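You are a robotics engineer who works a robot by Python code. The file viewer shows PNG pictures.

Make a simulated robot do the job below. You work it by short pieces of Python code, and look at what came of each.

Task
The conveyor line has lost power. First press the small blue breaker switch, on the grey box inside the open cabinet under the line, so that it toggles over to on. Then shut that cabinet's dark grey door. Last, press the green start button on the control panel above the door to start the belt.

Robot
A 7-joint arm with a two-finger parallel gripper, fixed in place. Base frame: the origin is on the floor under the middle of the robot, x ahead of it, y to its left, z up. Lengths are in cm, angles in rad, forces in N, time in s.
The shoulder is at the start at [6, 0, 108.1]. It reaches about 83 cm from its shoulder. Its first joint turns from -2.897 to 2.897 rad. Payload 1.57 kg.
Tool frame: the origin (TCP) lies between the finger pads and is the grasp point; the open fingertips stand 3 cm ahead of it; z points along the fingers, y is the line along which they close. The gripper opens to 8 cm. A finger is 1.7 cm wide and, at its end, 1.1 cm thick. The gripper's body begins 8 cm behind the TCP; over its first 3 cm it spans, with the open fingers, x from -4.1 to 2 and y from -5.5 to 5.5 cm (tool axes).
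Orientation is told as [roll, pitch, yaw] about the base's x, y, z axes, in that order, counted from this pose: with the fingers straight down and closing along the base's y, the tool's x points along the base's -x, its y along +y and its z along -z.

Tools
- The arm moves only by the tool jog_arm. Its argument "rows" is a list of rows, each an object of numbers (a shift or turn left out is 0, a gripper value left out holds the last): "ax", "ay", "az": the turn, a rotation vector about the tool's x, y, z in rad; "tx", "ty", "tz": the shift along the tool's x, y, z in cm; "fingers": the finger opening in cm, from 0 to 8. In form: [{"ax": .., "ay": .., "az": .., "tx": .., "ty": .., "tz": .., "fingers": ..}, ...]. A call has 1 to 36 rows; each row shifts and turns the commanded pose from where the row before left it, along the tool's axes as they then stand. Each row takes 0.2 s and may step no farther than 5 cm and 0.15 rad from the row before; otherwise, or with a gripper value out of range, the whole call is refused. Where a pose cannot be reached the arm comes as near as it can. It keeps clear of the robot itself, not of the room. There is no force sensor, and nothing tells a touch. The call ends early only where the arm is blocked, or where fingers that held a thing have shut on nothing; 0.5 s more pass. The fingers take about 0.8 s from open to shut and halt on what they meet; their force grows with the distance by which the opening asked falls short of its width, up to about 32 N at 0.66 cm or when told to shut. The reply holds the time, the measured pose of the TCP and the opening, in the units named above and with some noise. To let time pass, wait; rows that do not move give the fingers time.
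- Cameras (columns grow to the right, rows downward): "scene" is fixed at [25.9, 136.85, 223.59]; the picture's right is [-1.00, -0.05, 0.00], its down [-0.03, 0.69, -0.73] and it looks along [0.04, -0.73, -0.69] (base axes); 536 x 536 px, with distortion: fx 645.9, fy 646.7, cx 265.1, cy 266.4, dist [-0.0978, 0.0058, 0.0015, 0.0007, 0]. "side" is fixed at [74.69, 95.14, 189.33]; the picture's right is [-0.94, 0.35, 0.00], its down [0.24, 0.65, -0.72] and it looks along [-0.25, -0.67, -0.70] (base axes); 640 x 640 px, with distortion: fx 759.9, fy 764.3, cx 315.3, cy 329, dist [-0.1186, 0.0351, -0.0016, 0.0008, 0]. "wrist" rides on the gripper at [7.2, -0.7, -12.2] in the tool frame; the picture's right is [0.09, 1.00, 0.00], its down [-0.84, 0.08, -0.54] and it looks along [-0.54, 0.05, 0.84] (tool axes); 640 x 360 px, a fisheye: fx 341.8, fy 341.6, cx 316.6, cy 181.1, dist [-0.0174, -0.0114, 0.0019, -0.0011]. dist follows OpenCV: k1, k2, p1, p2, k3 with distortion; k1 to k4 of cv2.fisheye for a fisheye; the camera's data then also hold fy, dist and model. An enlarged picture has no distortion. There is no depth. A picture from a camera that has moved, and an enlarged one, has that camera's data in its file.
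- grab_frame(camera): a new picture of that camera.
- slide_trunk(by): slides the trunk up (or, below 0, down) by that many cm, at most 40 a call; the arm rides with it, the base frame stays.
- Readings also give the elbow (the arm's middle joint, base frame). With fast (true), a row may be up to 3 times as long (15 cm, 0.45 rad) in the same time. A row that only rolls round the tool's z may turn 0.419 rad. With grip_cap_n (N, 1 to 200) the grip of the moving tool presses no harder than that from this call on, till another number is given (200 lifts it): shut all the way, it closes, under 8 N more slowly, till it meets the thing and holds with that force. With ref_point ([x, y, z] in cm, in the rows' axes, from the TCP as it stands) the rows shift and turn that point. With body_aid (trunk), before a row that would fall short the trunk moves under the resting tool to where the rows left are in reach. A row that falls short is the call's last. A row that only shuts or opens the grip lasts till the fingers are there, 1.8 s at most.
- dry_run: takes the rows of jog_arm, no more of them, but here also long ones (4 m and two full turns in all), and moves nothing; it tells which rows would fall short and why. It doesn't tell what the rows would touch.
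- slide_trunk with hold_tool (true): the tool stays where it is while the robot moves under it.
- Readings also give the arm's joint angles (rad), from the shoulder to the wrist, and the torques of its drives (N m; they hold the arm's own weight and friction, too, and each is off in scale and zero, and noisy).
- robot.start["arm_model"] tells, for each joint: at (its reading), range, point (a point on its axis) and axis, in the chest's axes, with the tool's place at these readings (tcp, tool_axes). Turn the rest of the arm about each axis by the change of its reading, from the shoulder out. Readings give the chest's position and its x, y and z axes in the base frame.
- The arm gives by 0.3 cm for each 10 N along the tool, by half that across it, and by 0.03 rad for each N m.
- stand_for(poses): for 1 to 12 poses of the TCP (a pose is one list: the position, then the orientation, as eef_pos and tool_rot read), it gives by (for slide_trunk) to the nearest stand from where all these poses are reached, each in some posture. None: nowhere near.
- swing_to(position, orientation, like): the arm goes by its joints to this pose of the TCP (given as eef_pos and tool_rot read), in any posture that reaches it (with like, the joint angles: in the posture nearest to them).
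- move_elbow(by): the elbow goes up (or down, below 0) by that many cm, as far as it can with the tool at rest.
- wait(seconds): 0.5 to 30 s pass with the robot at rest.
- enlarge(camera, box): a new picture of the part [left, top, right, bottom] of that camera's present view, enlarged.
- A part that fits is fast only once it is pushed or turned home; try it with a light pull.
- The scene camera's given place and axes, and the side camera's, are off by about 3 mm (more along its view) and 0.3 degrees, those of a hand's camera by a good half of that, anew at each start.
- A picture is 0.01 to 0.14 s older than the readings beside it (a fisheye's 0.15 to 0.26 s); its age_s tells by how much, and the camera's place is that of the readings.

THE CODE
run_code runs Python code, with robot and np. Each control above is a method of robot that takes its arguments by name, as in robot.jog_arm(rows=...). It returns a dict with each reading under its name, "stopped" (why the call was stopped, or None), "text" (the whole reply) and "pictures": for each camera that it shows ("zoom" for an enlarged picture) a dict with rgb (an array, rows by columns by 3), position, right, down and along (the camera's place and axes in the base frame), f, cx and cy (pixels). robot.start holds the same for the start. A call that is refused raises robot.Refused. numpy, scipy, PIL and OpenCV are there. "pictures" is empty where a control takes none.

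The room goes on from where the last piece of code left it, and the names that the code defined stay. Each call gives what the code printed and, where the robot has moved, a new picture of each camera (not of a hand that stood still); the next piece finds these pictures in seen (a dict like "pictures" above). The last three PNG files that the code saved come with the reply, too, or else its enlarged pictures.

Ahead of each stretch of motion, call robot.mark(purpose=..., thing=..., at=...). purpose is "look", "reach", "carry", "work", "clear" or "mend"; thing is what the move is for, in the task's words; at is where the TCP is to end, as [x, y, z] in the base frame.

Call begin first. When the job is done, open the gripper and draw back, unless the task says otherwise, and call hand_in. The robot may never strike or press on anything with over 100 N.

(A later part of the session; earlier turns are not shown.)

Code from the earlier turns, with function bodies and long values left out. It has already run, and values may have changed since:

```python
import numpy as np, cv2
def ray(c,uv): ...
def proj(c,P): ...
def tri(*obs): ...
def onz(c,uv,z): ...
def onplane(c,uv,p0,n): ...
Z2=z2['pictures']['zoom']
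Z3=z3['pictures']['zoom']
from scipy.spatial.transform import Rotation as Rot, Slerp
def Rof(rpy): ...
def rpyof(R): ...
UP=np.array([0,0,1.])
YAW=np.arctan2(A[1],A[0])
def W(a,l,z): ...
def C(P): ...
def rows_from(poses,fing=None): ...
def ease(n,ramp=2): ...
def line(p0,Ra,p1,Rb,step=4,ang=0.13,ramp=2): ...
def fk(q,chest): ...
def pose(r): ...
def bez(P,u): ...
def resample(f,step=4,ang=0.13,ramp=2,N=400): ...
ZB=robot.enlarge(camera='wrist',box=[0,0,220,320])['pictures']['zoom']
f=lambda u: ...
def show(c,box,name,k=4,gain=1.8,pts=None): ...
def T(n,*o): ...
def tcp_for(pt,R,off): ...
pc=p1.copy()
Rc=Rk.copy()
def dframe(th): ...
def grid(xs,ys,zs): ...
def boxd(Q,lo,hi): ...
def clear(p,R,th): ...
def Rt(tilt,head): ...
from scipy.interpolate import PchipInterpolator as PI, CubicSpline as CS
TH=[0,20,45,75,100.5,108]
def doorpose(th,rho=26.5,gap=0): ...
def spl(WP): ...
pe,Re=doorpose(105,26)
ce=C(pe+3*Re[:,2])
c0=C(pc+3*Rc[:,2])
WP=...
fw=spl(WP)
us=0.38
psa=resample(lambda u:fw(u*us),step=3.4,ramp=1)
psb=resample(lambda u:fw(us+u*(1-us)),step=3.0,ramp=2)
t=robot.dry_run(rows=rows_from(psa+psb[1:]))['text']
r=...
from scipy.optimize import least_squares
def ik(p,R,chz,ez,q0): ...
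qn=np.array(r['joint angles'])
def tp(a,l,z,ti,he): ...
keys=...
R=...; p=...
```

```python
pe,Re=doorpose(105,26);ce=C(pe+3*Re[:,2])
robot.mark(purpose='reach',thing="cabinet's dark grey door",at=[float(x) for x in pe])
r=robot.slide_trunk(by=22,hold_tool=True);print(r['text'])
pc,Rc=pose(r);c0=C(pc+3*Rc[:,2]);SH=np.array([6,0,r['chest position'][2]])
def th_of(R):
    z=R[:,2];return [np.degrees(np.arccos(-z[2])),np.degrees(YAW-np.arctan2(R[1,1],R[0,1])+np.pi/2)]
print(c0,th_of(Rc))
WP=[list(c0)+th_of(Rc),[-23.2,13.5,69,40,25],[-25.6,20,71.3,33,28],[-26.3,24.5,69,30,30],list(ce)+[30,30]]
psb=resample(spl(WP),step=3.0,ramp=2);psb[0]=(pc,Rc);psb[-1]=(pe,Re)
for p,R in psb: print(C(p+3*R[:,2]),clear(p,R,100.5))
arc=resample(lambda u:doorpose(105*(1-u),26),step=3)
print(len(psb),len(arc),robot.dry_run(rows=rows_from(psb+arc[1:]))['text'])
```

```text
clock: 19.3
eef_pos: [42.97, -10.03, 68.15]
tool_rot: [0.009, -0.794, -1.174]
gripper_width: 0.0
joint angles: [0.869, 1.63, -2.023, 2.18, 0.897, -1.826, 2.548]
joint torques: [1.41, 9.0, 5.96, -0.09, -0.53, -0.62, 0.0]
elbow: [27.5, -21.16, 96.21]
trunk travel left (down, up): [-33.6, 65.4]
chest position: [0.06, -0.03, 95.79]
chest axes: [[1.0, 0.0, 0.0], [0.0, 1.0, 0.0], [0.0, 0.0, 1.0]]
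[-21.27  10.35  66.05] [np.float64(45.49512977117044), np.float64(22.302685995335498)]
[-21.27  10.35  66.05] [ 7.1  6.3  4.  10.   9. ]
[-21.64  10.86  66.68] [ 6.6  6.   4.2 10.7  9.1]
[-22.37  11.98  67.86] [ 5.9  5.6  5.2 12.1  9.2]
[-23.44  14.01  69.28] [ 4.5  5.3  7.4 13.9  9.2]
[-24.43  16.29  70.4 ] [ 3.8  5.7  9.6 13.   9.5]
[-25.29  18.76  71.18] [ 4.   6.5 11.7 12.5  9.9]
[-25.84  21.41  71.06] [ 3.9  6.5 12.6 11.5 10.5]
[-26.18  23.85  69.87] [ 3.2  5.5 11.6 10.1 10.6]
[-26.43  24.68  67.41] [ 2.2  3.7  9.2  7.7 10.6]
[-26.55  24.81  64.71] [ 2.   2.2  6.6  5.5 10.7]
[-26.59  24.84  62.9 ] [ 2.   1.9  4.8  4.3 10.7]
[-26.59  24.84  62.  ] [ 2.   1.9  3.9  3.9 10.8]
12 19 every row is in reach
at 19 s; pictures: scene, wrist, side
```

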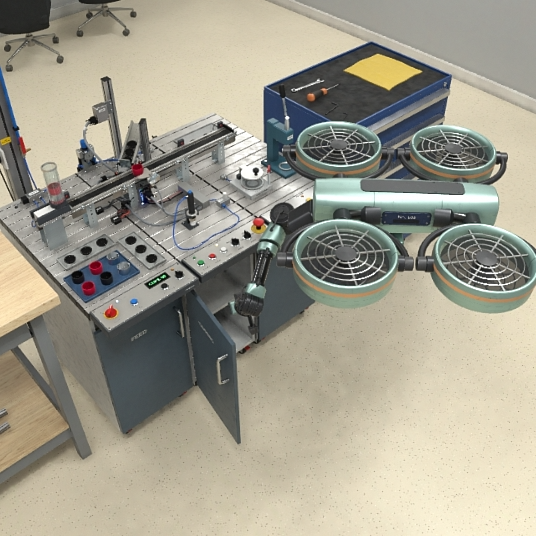

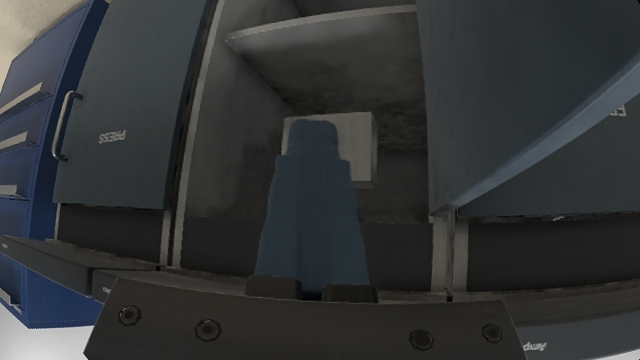

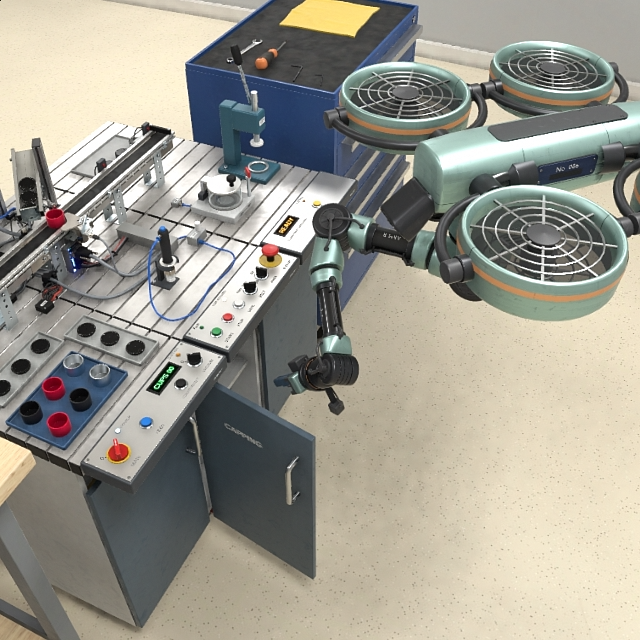

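```python
S4=dict(seen)
ZL=robot.enlarge(camera='wrist',box=[110,150,230,270])['pictures']['zoom']
ZM=robot.enlarge(camera='wrist',box=[400,160,510,270])['pictures']['zoom']
r=robot.jog_arm(rows=rows_from(psb));print(r['text'],pe,rpyof(Re))
w=robot.grab_frame(camera='wrist')['pictures']['wrist'];u,v=proj(w,W(8,0.5,57))[0];print(u,v)
ZK=robot.enlarge(camera='wrist',box=[int(u-60),max(0,int(v-60)),int(u+60),int(v+60)])['pictures']['zoom']
```

```text
clock: 22.0
eef_pos: [49.68, 3.66, 64.64]
tool_rot: [-0.007, -0.522, -1.301]
gripper_width: 0.0
joint angles: [0.466, 1.548, -1.909, 1.665, 1.22, -1.669, 2.548]
joint torques: [0.59, 10.11, 6.68, -0.86, -0.5, -0.37, 0.05]
elbow: [33.91, -11.05, 94.29]
joints allow a turn about the tool's z of: [0.698, -5.585]
trunk travel left (down, up): [-33.6, 65.4]
chest position: [0.06, -0.03, 95.8]
chest axes: [[1.0, 0.0, 0.0], [0.0, 1.0, 0.0], [0.0, 0.0, 1.0]] [49.80686367  3.50252353 64.59807621] [-0.         -0.52359878 -1.30192492]
276.56973067028133 254.26617075723584
at 22 s; pictures: scene, wrist, side, 057_zoom.png, 058_zoom.png, 061_zoom.png
```

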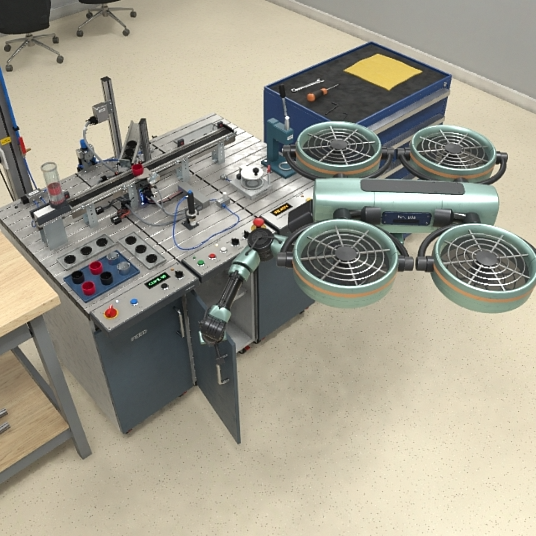

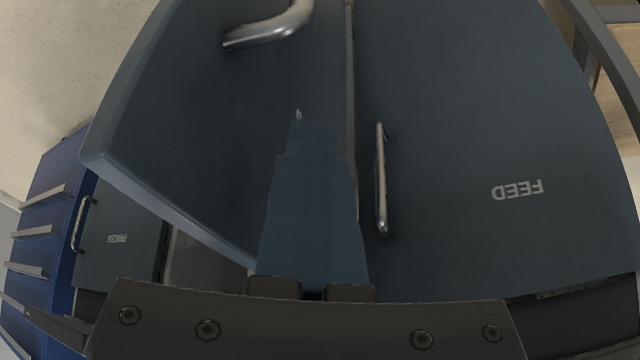

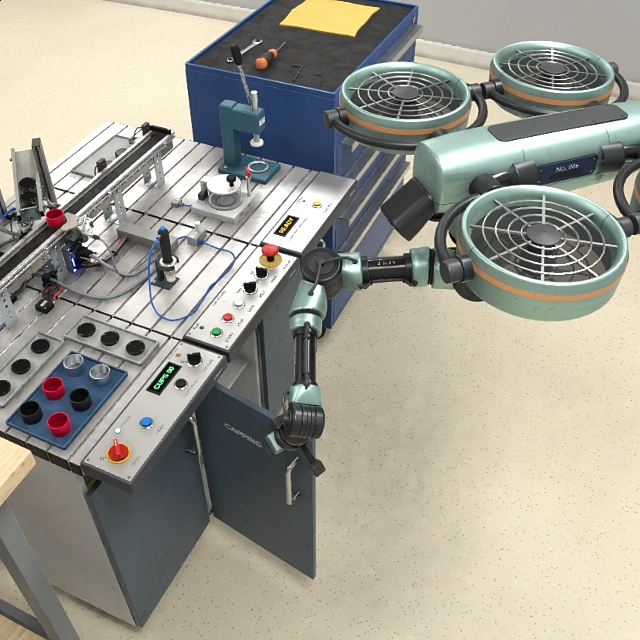

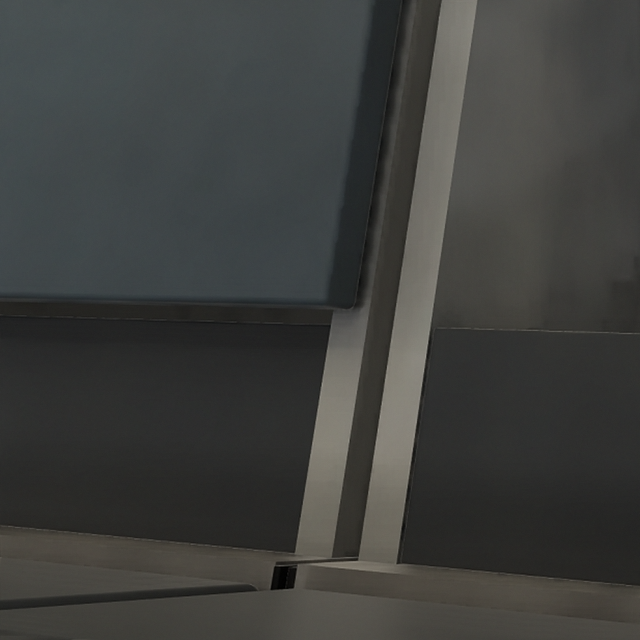

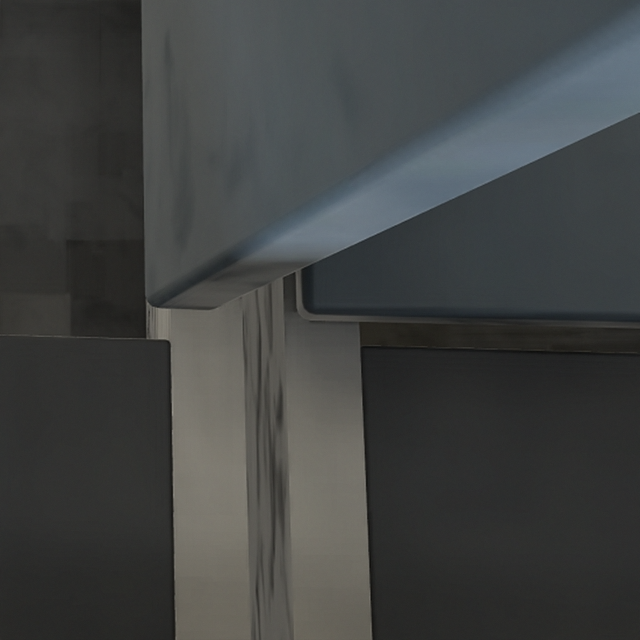

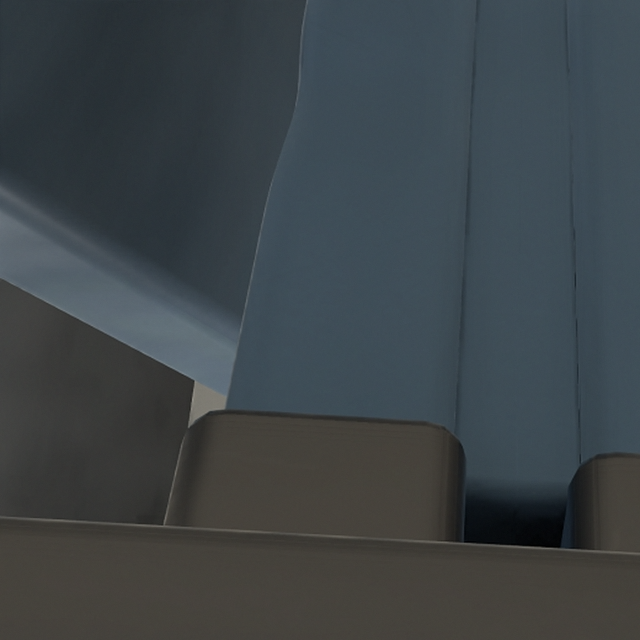

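```python
def blend(ps,pc,Rc,n=4):
    dp=pc-ps[0][0];dr=Rot.from_matrix(Rc@ps[0][1].T).as_rotvec()
    return [(p+dp*max(0,1-i/n),Rot.from_rotvec(dr*max(0,1-i/n)).as_matrix()@R) for i,(p,R) in enumerate(ps)]
pc,Rc=pose(r)
arc=blend(resample(lambda u:doorpose(105-101*u,26),step=2.2,ang=0.1,ramp=3),pc,Rc)
rows=rows_from(arc);t=robot.dry_run(rows=rows)['text'];print(len(rows),t)
if 'every row' in t:
    robot.mark(purpose='work',thing="cabinet's dark grey door",at=[float(x) for x in doorpose(0,26)[0]])
    r=robot.jog_arm(rows=rows);print(r['text'],arc[-1][0],rpyof(arc[-1][1]))
    ZN=robot.enlarge(camera='scene',box=[170,240,310,380])['pictures']['zoom']
    ZO=robot.enlarge(camera='side',box=[200,300,340,460])['pictures']['zoom']
```

```text
24 every row is in reach
clock: 27.2
eef_pos: [40.91, -35.74, 61.27]
tool_rot: [0.003, -1.274, -0.901]
gripper_width: 0.0
joint angles: [1.63, 1.339, -2.374, 1.885, -0.4, -1.297, 2.168]
joint torques: [1.17, 9.17, 5.46, 0.52, -1.15, -0.51, 0.05]
elbow: [6.61, -28.81, 87.11]
joints allow a turn about the tool's z of: [2.269, -5.411]
trunk travel left (down, up): [-33.6, 65.4]
chest position: [0.08, -0.01, 96.07]
chest axes: [[1.0, 0.0, 0.0], [0.0, 1.0, 0.0], [0.0, 0.0, 1.0]] [ 40.79762003 -35.72029174  61.36854947] [-0.         -1.27707467 -0.90041242]
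at 27 s; pictures: scene, wrist, side, 065_zoom.png, 066_zoom.png
```

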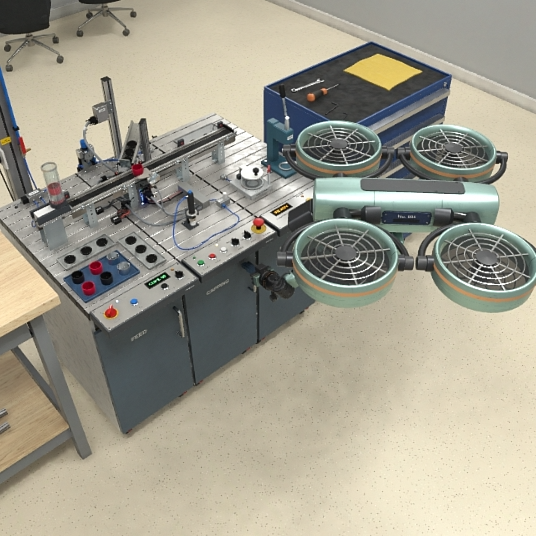

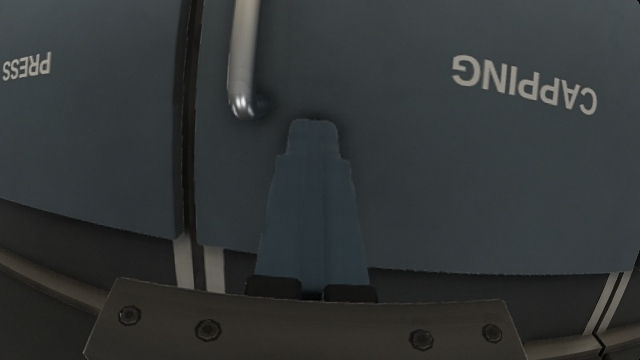

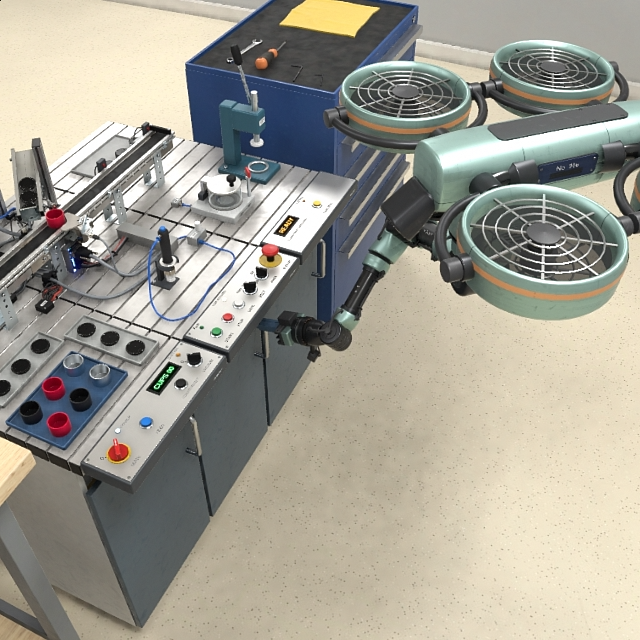

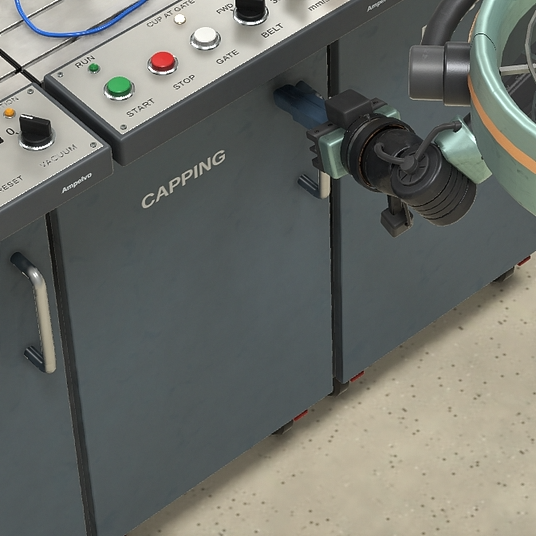

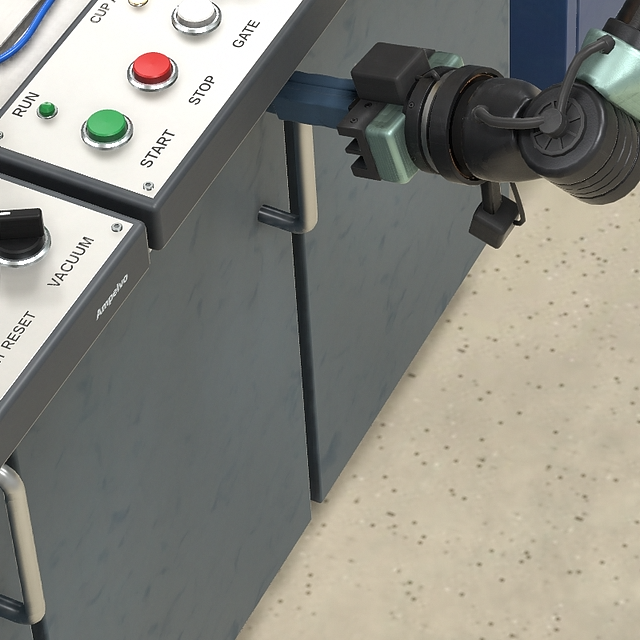

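```python
pc,Rc=arc[-1]
ZP=robot.enlarge(camera='wrist',box=[130,180,250,300])['pictures']['zoom']
ZQ=robot.enlarge(camera='wrist',box=[540,215,640,315])['pictures']['zoom']
ZR=robot.enlarge(camera='side',box=[240,395,300,455])['pictures']['zoom']
show(ZP,(0,0,640,640),'p.png',1,2.2);show(ZQ,(0,0,640,640),'q.png',1,2.2);show(ZR,(0,0,640,640),'r.png',1,1.2)
```

```text
at 27 s; pictures: p.png, q.png, r.png
```

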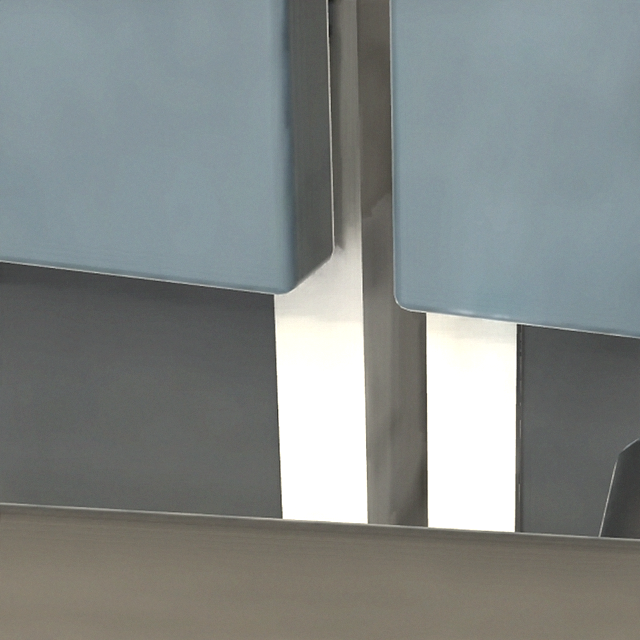

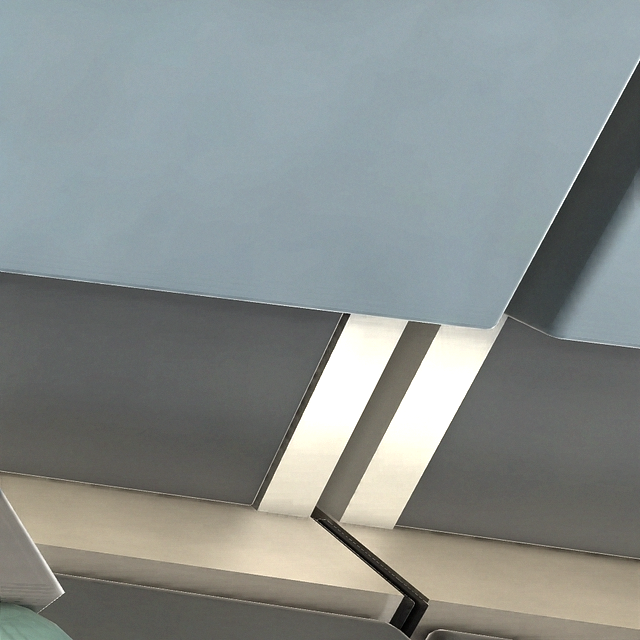

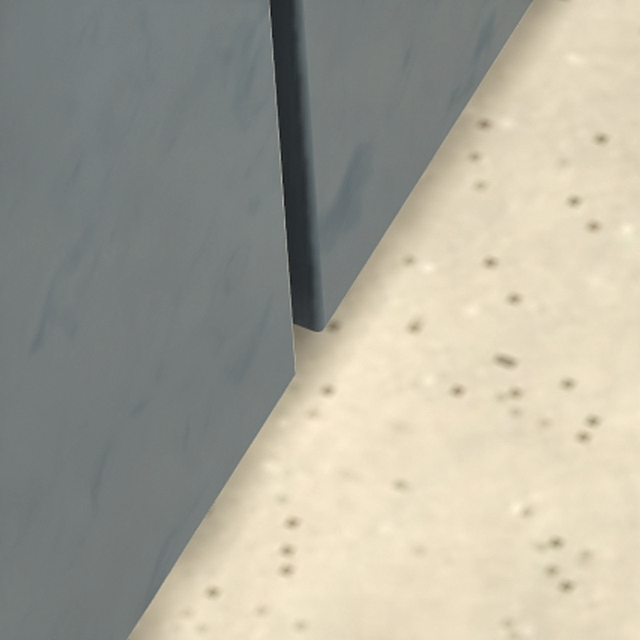

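```python
print('press',[C(onz(ZP,uv,66.6)) for uv in [(0,262),(275,294)]])
print('ours',[C(onz(ZP,uv,66.6)) for uv in [(415,311),(639,338)]],[C(onz(ZQ,uv,66.6)) for uv in [(0,271),(480,328)]])
print('feed',[C(onz(ZQ,uv,66.6)) for uv in [(560,339),(639,348)]])
print('bottom',[C(onz(ZR,uv,7.7)) for uv in [(130,639),(296,374),(326,326),(534,0)]])
print('tips',C(pose(r)[0]+3*pose(r)[1][:,2]))
show(Z2,(270,495,370,595),'b1.png',6,1.2);show(ZB,(125,505,225,585),'b2.png',6,1.2);show(Z3,(165,290,245,365),'b3.png',7,1)
```

```text
press [array([ -5.08, -19.86,  66.6 ]), array([ -5.02, -16.31,  66.6 ])]
ours [array([ -5.  , -14.51,  66.6 ]), array([ -4.98, -11.69,  66.6 ])] [array([-4.77,  4.8 , 66.6 ]), array([-4.64, 14.85, 66.6 ])]
feed [array([-4.68, 16.37, 66.6 ]), array([-4.64, 17.97, 66.6 ])]
bottom [array([-2.71, -6.39,  7.7 ]), array([ -2.73, -16.54,   7.7 ]), array([ -2.74, -18.44,   7.7 ]), array([ -2.87, -31.98,   7.7 ])]
tips [-3.82 -8.94 60.39]
at 27 s; pictures: b1.png, b2.png, b3.png
```

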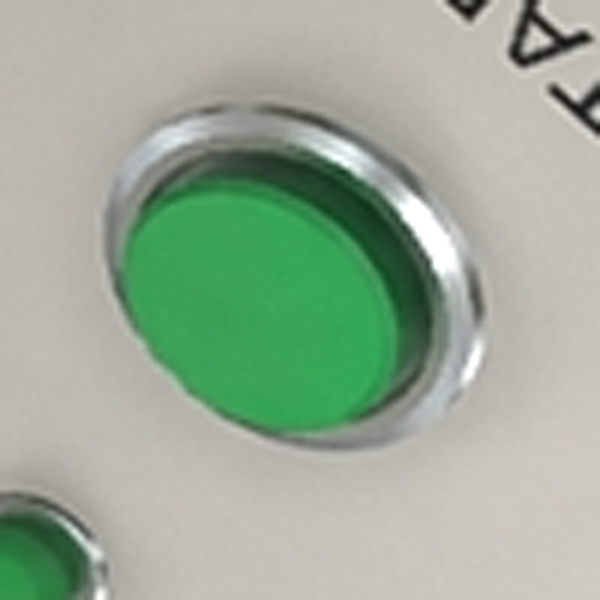

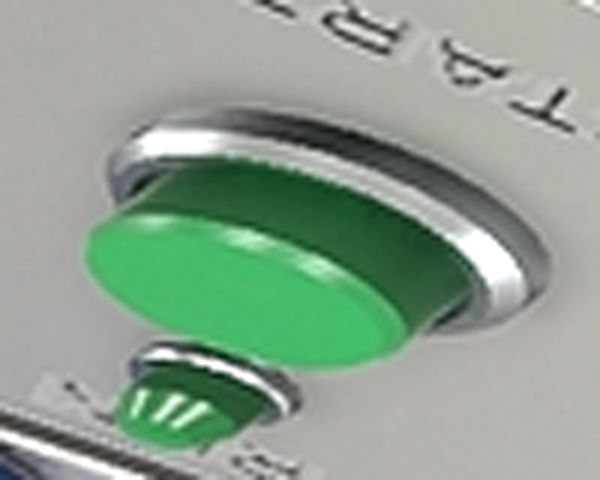

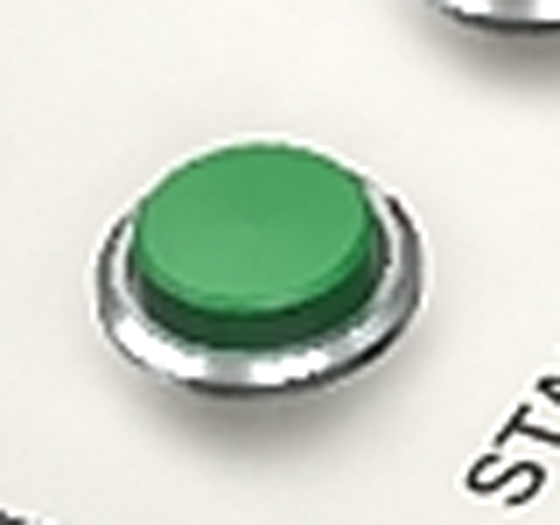

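```python
B=T('start',(Z2,(312.8,545.3)),(ZB,(165.5,553.2)))
T('start3',(Z2,(312.8,545.3)),(ZB,(165.5,553.2)),(Z3,(201.1,321.2)))
cb=C(B);c0=C(pc+3*Rc[:,2])
WP=[list(c0)+th_of(Rc),[-12,-2.5,62.5,58,0],[-19.3,7,71.5,36,-8],[-19.5,11,80,22,-13],[-15,12.8,83.8,13,-15],[cb[0]+0.2,cb[1]+0.2,82.3,8,-15]]
ps=resample(spl(WP),step=3.2,ramp=2);ps[0]=(pc,Rc)
for p,R in ps: print(C(p+3*R[:,2]),clear(p,R,0),np.linalg.norm(p-22.5*R[:,2]-SH).round(1))
rows=rows_from(ps);t=robot.dry_run(rows=rows)['text'];print(len(rows),t)
if 'every row' in t and min(clear(p,R,0)[-1] for p,R in ps)>2.5:
    robot.mark(purpose='reach',thing='green start button',at=[float(x) for x in ps[-1][0]])
    r=robot.jog_arm(rows=rows);print(r['text'],ps[-1][0],rpyof(ps[-1][1]))
    ZS=robot.enlarge(camera='wrist',box=[240,30,400,190])['pictures']['zoom']
    ZT=robot.enlarge(camera='side',box=[170,280,276,386])['pictures']['zoom']
```

```text
start [-9.13 13.61 79.72] [0.03, 0.03]
start3 [-9.39 13.7  79.68] [0.25, 0.16, 0.38]
[-3.92 -9.02 60.5 ] [ 1.7  4.5 10.8  3.5  5.2] 39.9
[-4.78 -8.42 60.54] [ 2.6  5.4 11.6  4.2  5.1] 39.0
[-6.48 -7.19 60.75] [ 4.3  7.  13.1  5.5  5.2] 37.1
[-8.92 -5.3  61.33] [ 6.7  9.4 15.3  7.8  5.6] 34.3
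[-11.2   -3.3   62.15] [ 9.  11.5 17.4 10.6  5.3] 31.7
[-13.27  -1.2   63.2 ] [11.  13.4 19.  13.6  5.5] 29.4
[-15.18   0.78  64.63] [12.8 15.1 20.7 16.5  6. ] 27.5
[-16.88   2.68  66.35] [14.4 16.7 22.3 19.4  6.8] 26.0
[-18.28   4.54  68.33] [15.9 18.2 23.8 22.3  6.1] 25.2
[-19.17   6.34  70.57] [17.1 19.5 25.2 25.   5.2] 25.5
[-19.37   7.92  73.06] [18.  20.5 26.2 27.4  4. ] 27.1
[-19.44   9.18  75.74] [19.2 21.7 27.6 29.7  3.7] 29.0
[-19.49  10.33  78.48] [20.6 23.2 29.2 32.   3.7] 31.5
[-19.12  11.47  81.1 ] [21.9 24.5 30.6 34.2  3.9] 35.0
[-17.13  12.24  83.01] [21.9 24.5 30.9 35.3  4.2] 39.2
[-14.5   12.92  83.8 ] [20.8 23.5 30.3 35.5  4.4] 43.5
[-11.65  13.48  83.47] [19.  21.9 29.  35.2  4.1] 47.3
[-9.8  13.72 82.79] [17.6 20.5 27.9 34.6  3.5] 49.3
[-8.93 13.81 82.3 ] [16.8 19.7 27.3 34.3  3. ] 50.2
18 every row is in reach
clock: 31.2
eef_pos: [54.68, -18.11, 85.14]
tool_rot: [0.005, -0.138, -0.514]
gripper_width: 0.0
joint angles: [1.047, 1.731, -1.41, 1.379, 1.597, -1.665, 0.857]
joint torques: [1.57, 11.35, 6.95, -0.8, -0.3, 0.31, 0.06]
elbow: [23.35, -23.86, 101.72]
joints allow a turn about the tool's z of: [2.094, -3.84]
trunk travel left (down, up): [-33.6, 65.4]
chest position: [0.03, -0.05, 96.15]
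chest axes: [[1.0, 0.0, 0.0], [0.0, 1.0, 0.0001], [0.0, -0.0001, 1.0]] [ 54.67383085 -17.99019348  85.27080421] [ 0.         -0.13962634 -0.51652676]
at 31 s; pictures: scene, wrist, side, 073_zoom.png, 074_zoom.png
```

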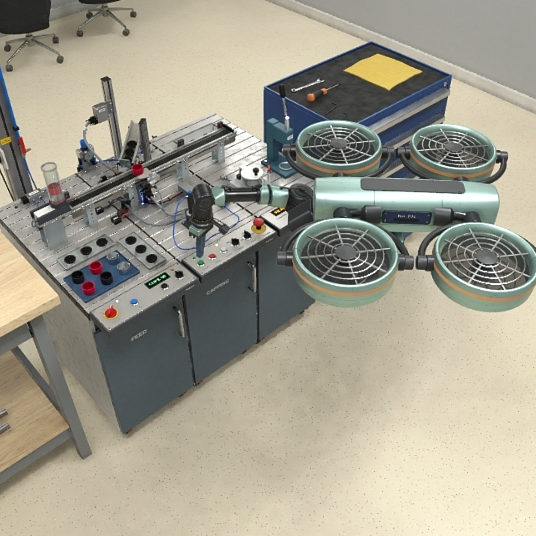

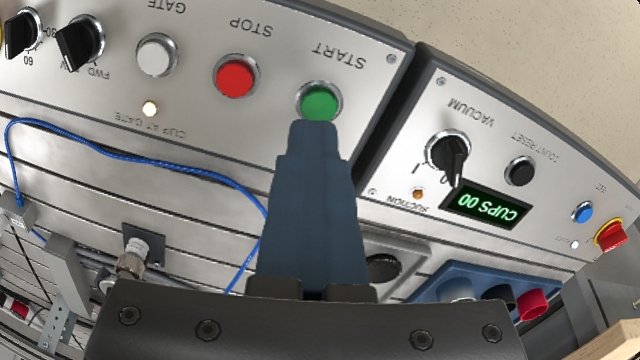

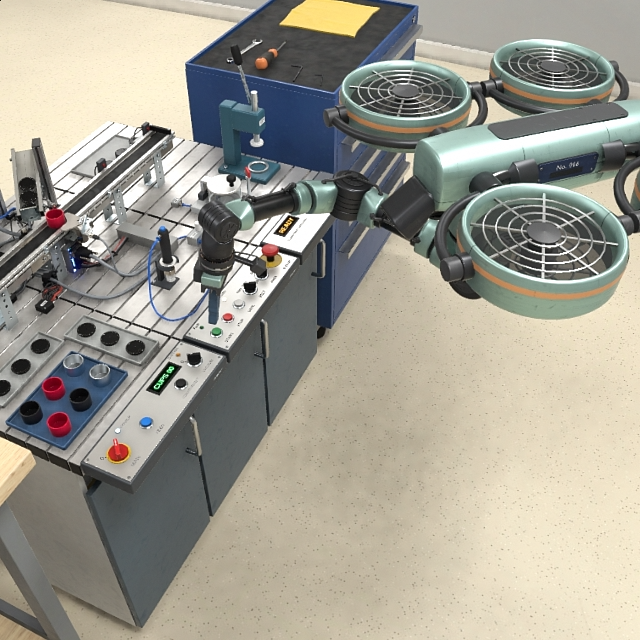

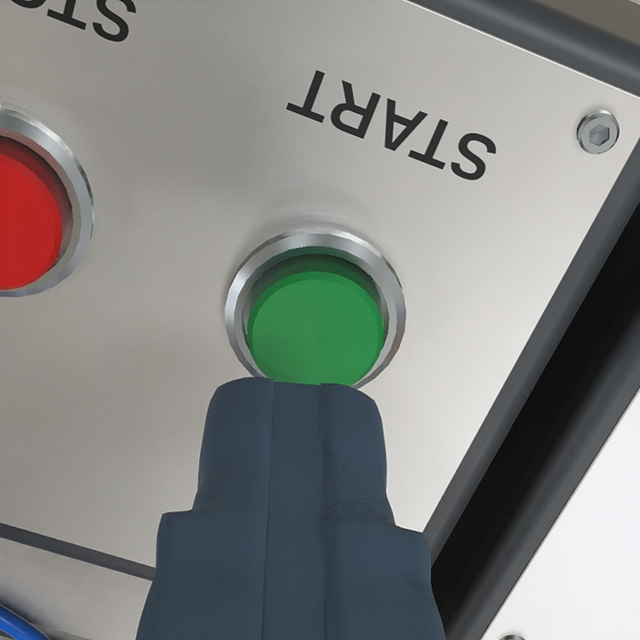

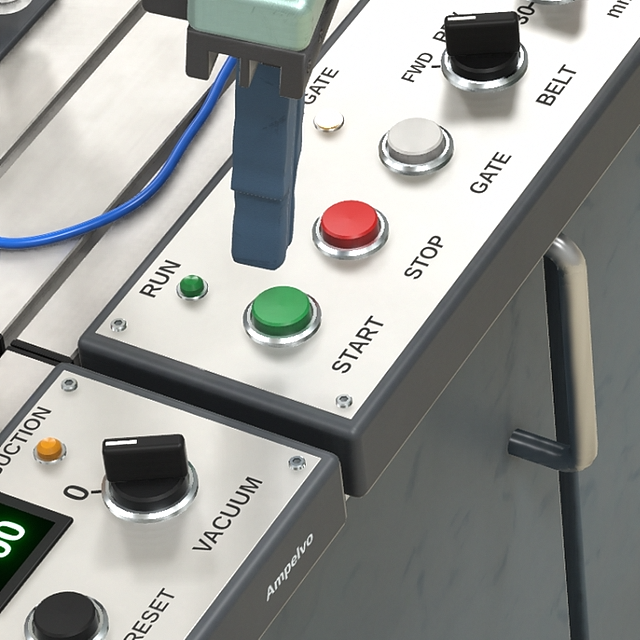

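```python
pc,Rc=ps[-1];S5=dict(seen)
B=T('start',(Z2,(312.8,545.3)),(ZB,(165.5,553.2)),(ZS,(316,337)))
T('start',(ZB,(165.5,553.2)),(ZS,(316,337)))
T('screw F',(ZB,(272,535)),(ZS,(598,133)))
T('screw B',(ZB,(212,598)),(S5['wrist'],(372,191.5)))
T('bezel',(ZB,(125+330/6-.5,505+228/6-.5)),(ZS,(315,313)))
p,R=pose(r);tip=p+R@np.array([0,-.22,3]);print(C(tip),C(pc+Rc@np.array([0,-.22,3])))
print(proj(ZT,[B,tip,p+R@np.array([.85,.85,3]),p+R@np.array([-.85,.85,3])]))
ZU=robot.enlarge(camera='scene',box=[20,100,250,260])['pictures']['zoom']
```

```text
start [-9.27 13.71 79.84] [0.08, 0.13, 0.16]
start [-9.31 13.73 79.84] [0.14, 0.14]
screw F [-13.22  16.39  79.18] [0.11, 0.11]
screw B [-6.3  17.36 80.68] [1.35, 1.35]
bezel [-9.39 13.71 79.29] [0.11, 0.11]
[-8.79 13.53 82.17] [-8.87 13.6  82.3 ]
[[272.97063178 289.9043179 ]
 [257.01010933 233.88481014]
 [273.42220545 260.21723586]
 [224.75122813 249.92001461]]
at 31 s; pictures: 076_zoom.png
```

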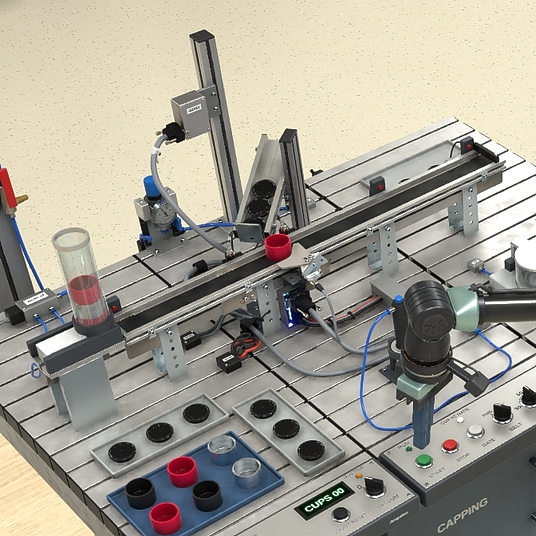

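```python
p1=tcp_for(W(-9.2,13.75,79.35),Rc,[0,-.22,3]);pm=tcp_for(W(-9.2,13.75,80.8),Rc,[0,-.22,3])
ps=resample(lambda u:(bez([pc,pm,p1],u),Rc),step=0.8,ramp=2)
robot.mark(purpose='work',thing='green start button',at=[float(x) for x in p1])
r=robot.jog_arm(rows=rows_from(ps));print(r['text'],p1);pc=p1
ZT=robot.enlarge(camera='side',box=[170,280,276,386])['pictures']['zoom']
ZS=robot.enlarge(camera='wrist',box=[240,50,400,210])['pictures']['zoom']
```

```text
clock: 32.5
eef_pos: [54.67, -17.83, 82.59]
tool_rot: [0.007, -0.144, -0.516]
gripper_width: 0.0
joint angles: [1.061, 1.703, -1.452, 1.421, 1.576, -1.613, 0.883]
joint torques: [0.96, 8.23, 4.39, -0.69, -0.17, 0.22, 0.03]
elbow: [23.23, -24.5, 100.69]
joints allow a turn about the tool's z of: [2.094, -3.84]
trunk travel left (down, up): [-33.6, 65.4]
chest position: [-0.04, 0.05, 96.05]
chest axes: [[1.0, 0.0, 0.0007], [0.0, 1.0, -0.0002], [-0.0007, 0.0002, 1.0]] [ 54.54809118 -17.65205624  82.32080421]
at 34 s; pictures: scene, wrist, side, 078_zoom.png, 079_zoom.png
```

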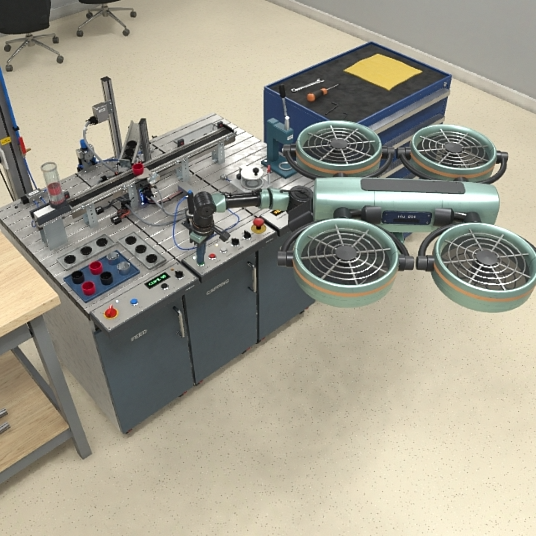

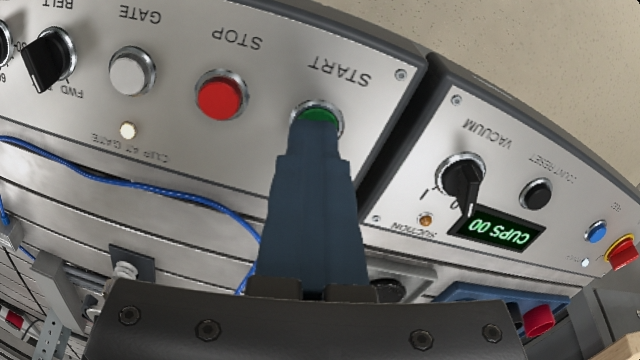

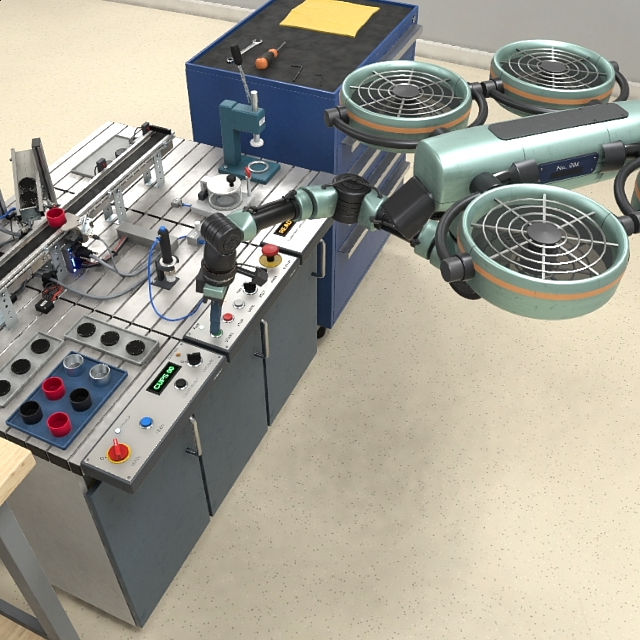

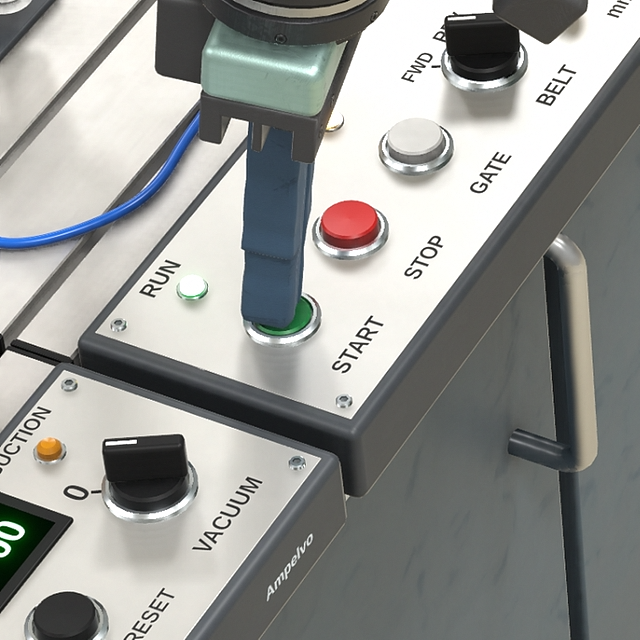

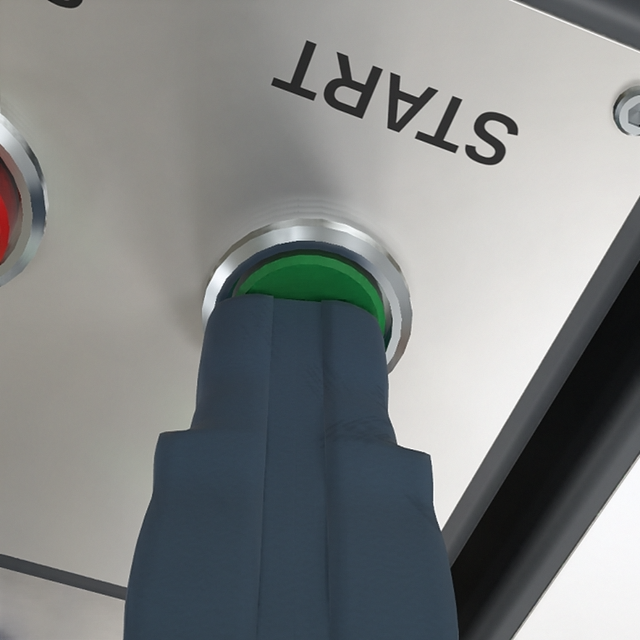

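```python
Re=Rt(2,-15);p1=tcp_for(W(-15,14.5,90),Re,[0,0,3]);sl=Slerp([0,1],Rot.from_matrix([Rc,Re]))
ps=resample(lambda u:(bez([pc,pc+7*UP,p1],u),sl(u*u).as_matrix()),step=2.4,ramp=2)
rows=rows_from(ps);rows[2]['fingers']=8
t=robot.dry_run(rows=rows)['text'];print(len(rows),t)
if 'every row' in t:
    robot.mark(purpose='clear',thing='green start button',at=[float(x) for x in p1])
    r=robot.jog_arm(rows=rows);print(r['text'],p1)
    robot.enlarge(camera='side',box=[130,240,330,440])
    robot.enlarge(camera='scene',box=[20,100,250,260])
    robot.enlarge(camera='side',box=[240,395,300,455])
```

```text
8 every row is in reach
clock: 38.8
eef_pos: [51.13, -13.5, 93.0]
tool_rot: [0.004, -0.038, -0.518]
gripper_width: 8.0
joint angles: [1.012, 1.862, -1.299, 1.375, 1.785, -1.859, 0.948]
joint torques: [0.36, 10.73, 6.42, -1.5, -0.01, 0.07, -0.01]
elbow: [23.82, -22.62, 105.57]
joints allow a turn about the tool's z of: [1.571, -3.84]
trunk travel left (down, up): [-33.6, 65.4]
chest position: [0.0, 0.04, 96.08]
chest axes: [[1.0, 0.0, 0.0], [0.0, 1.0, 0.0], [0.0, 0.0, 1.0]] [ 51.10789737 -13.39166519  92.99817248]
at 40 s; pictures: scene, wrist, side, 083_zoom.png, 084_zoom.png, 085_zoom.png
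```

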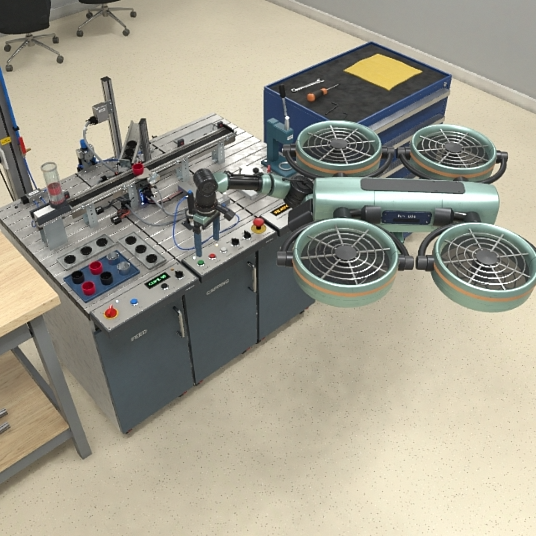

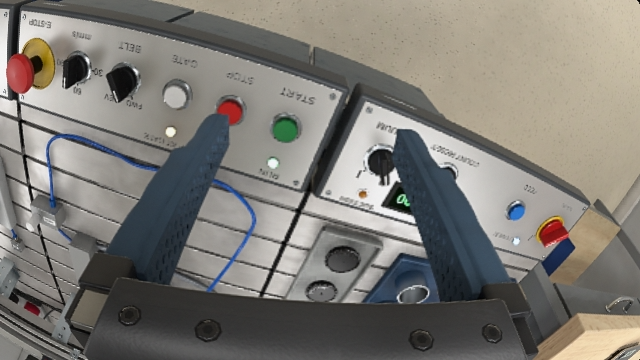

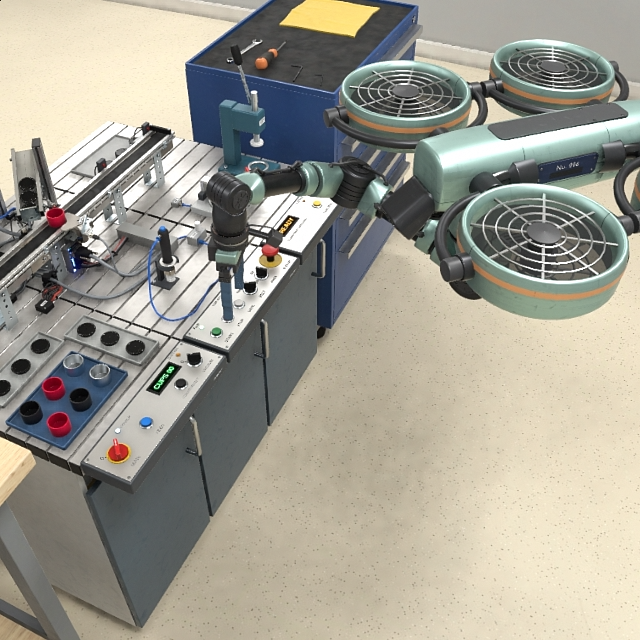

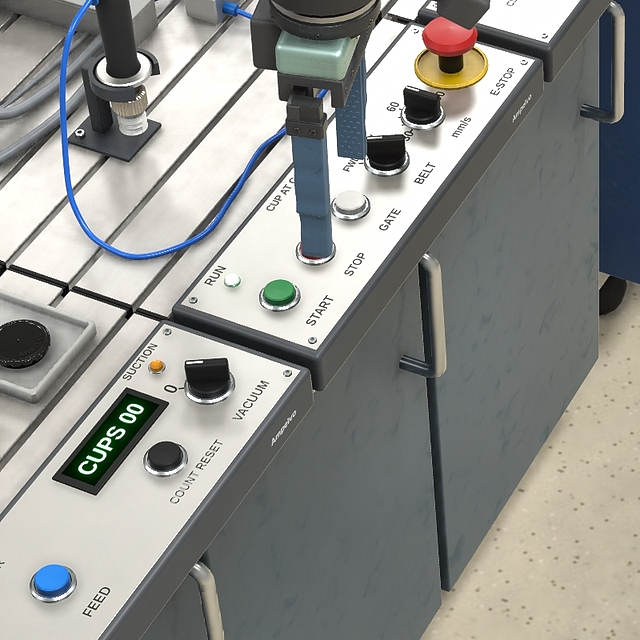

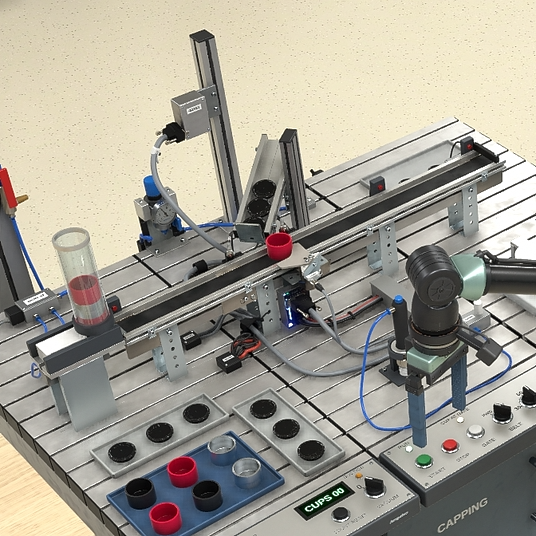

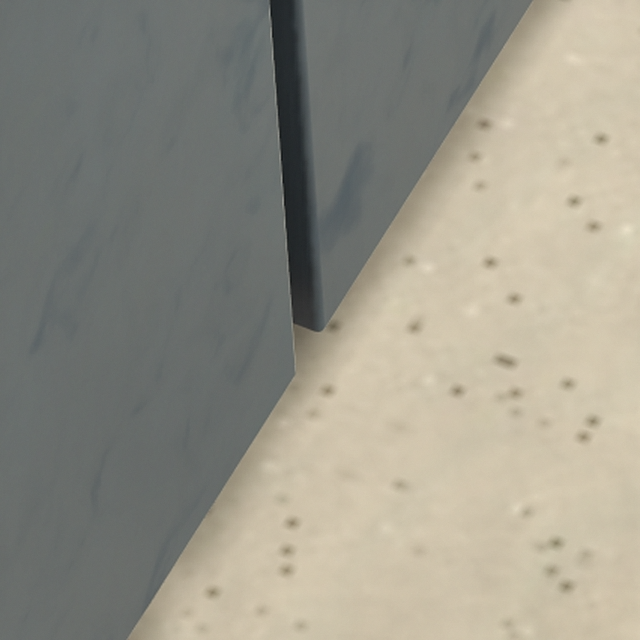

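Request:
hand_in()

```text
Handed in.
```

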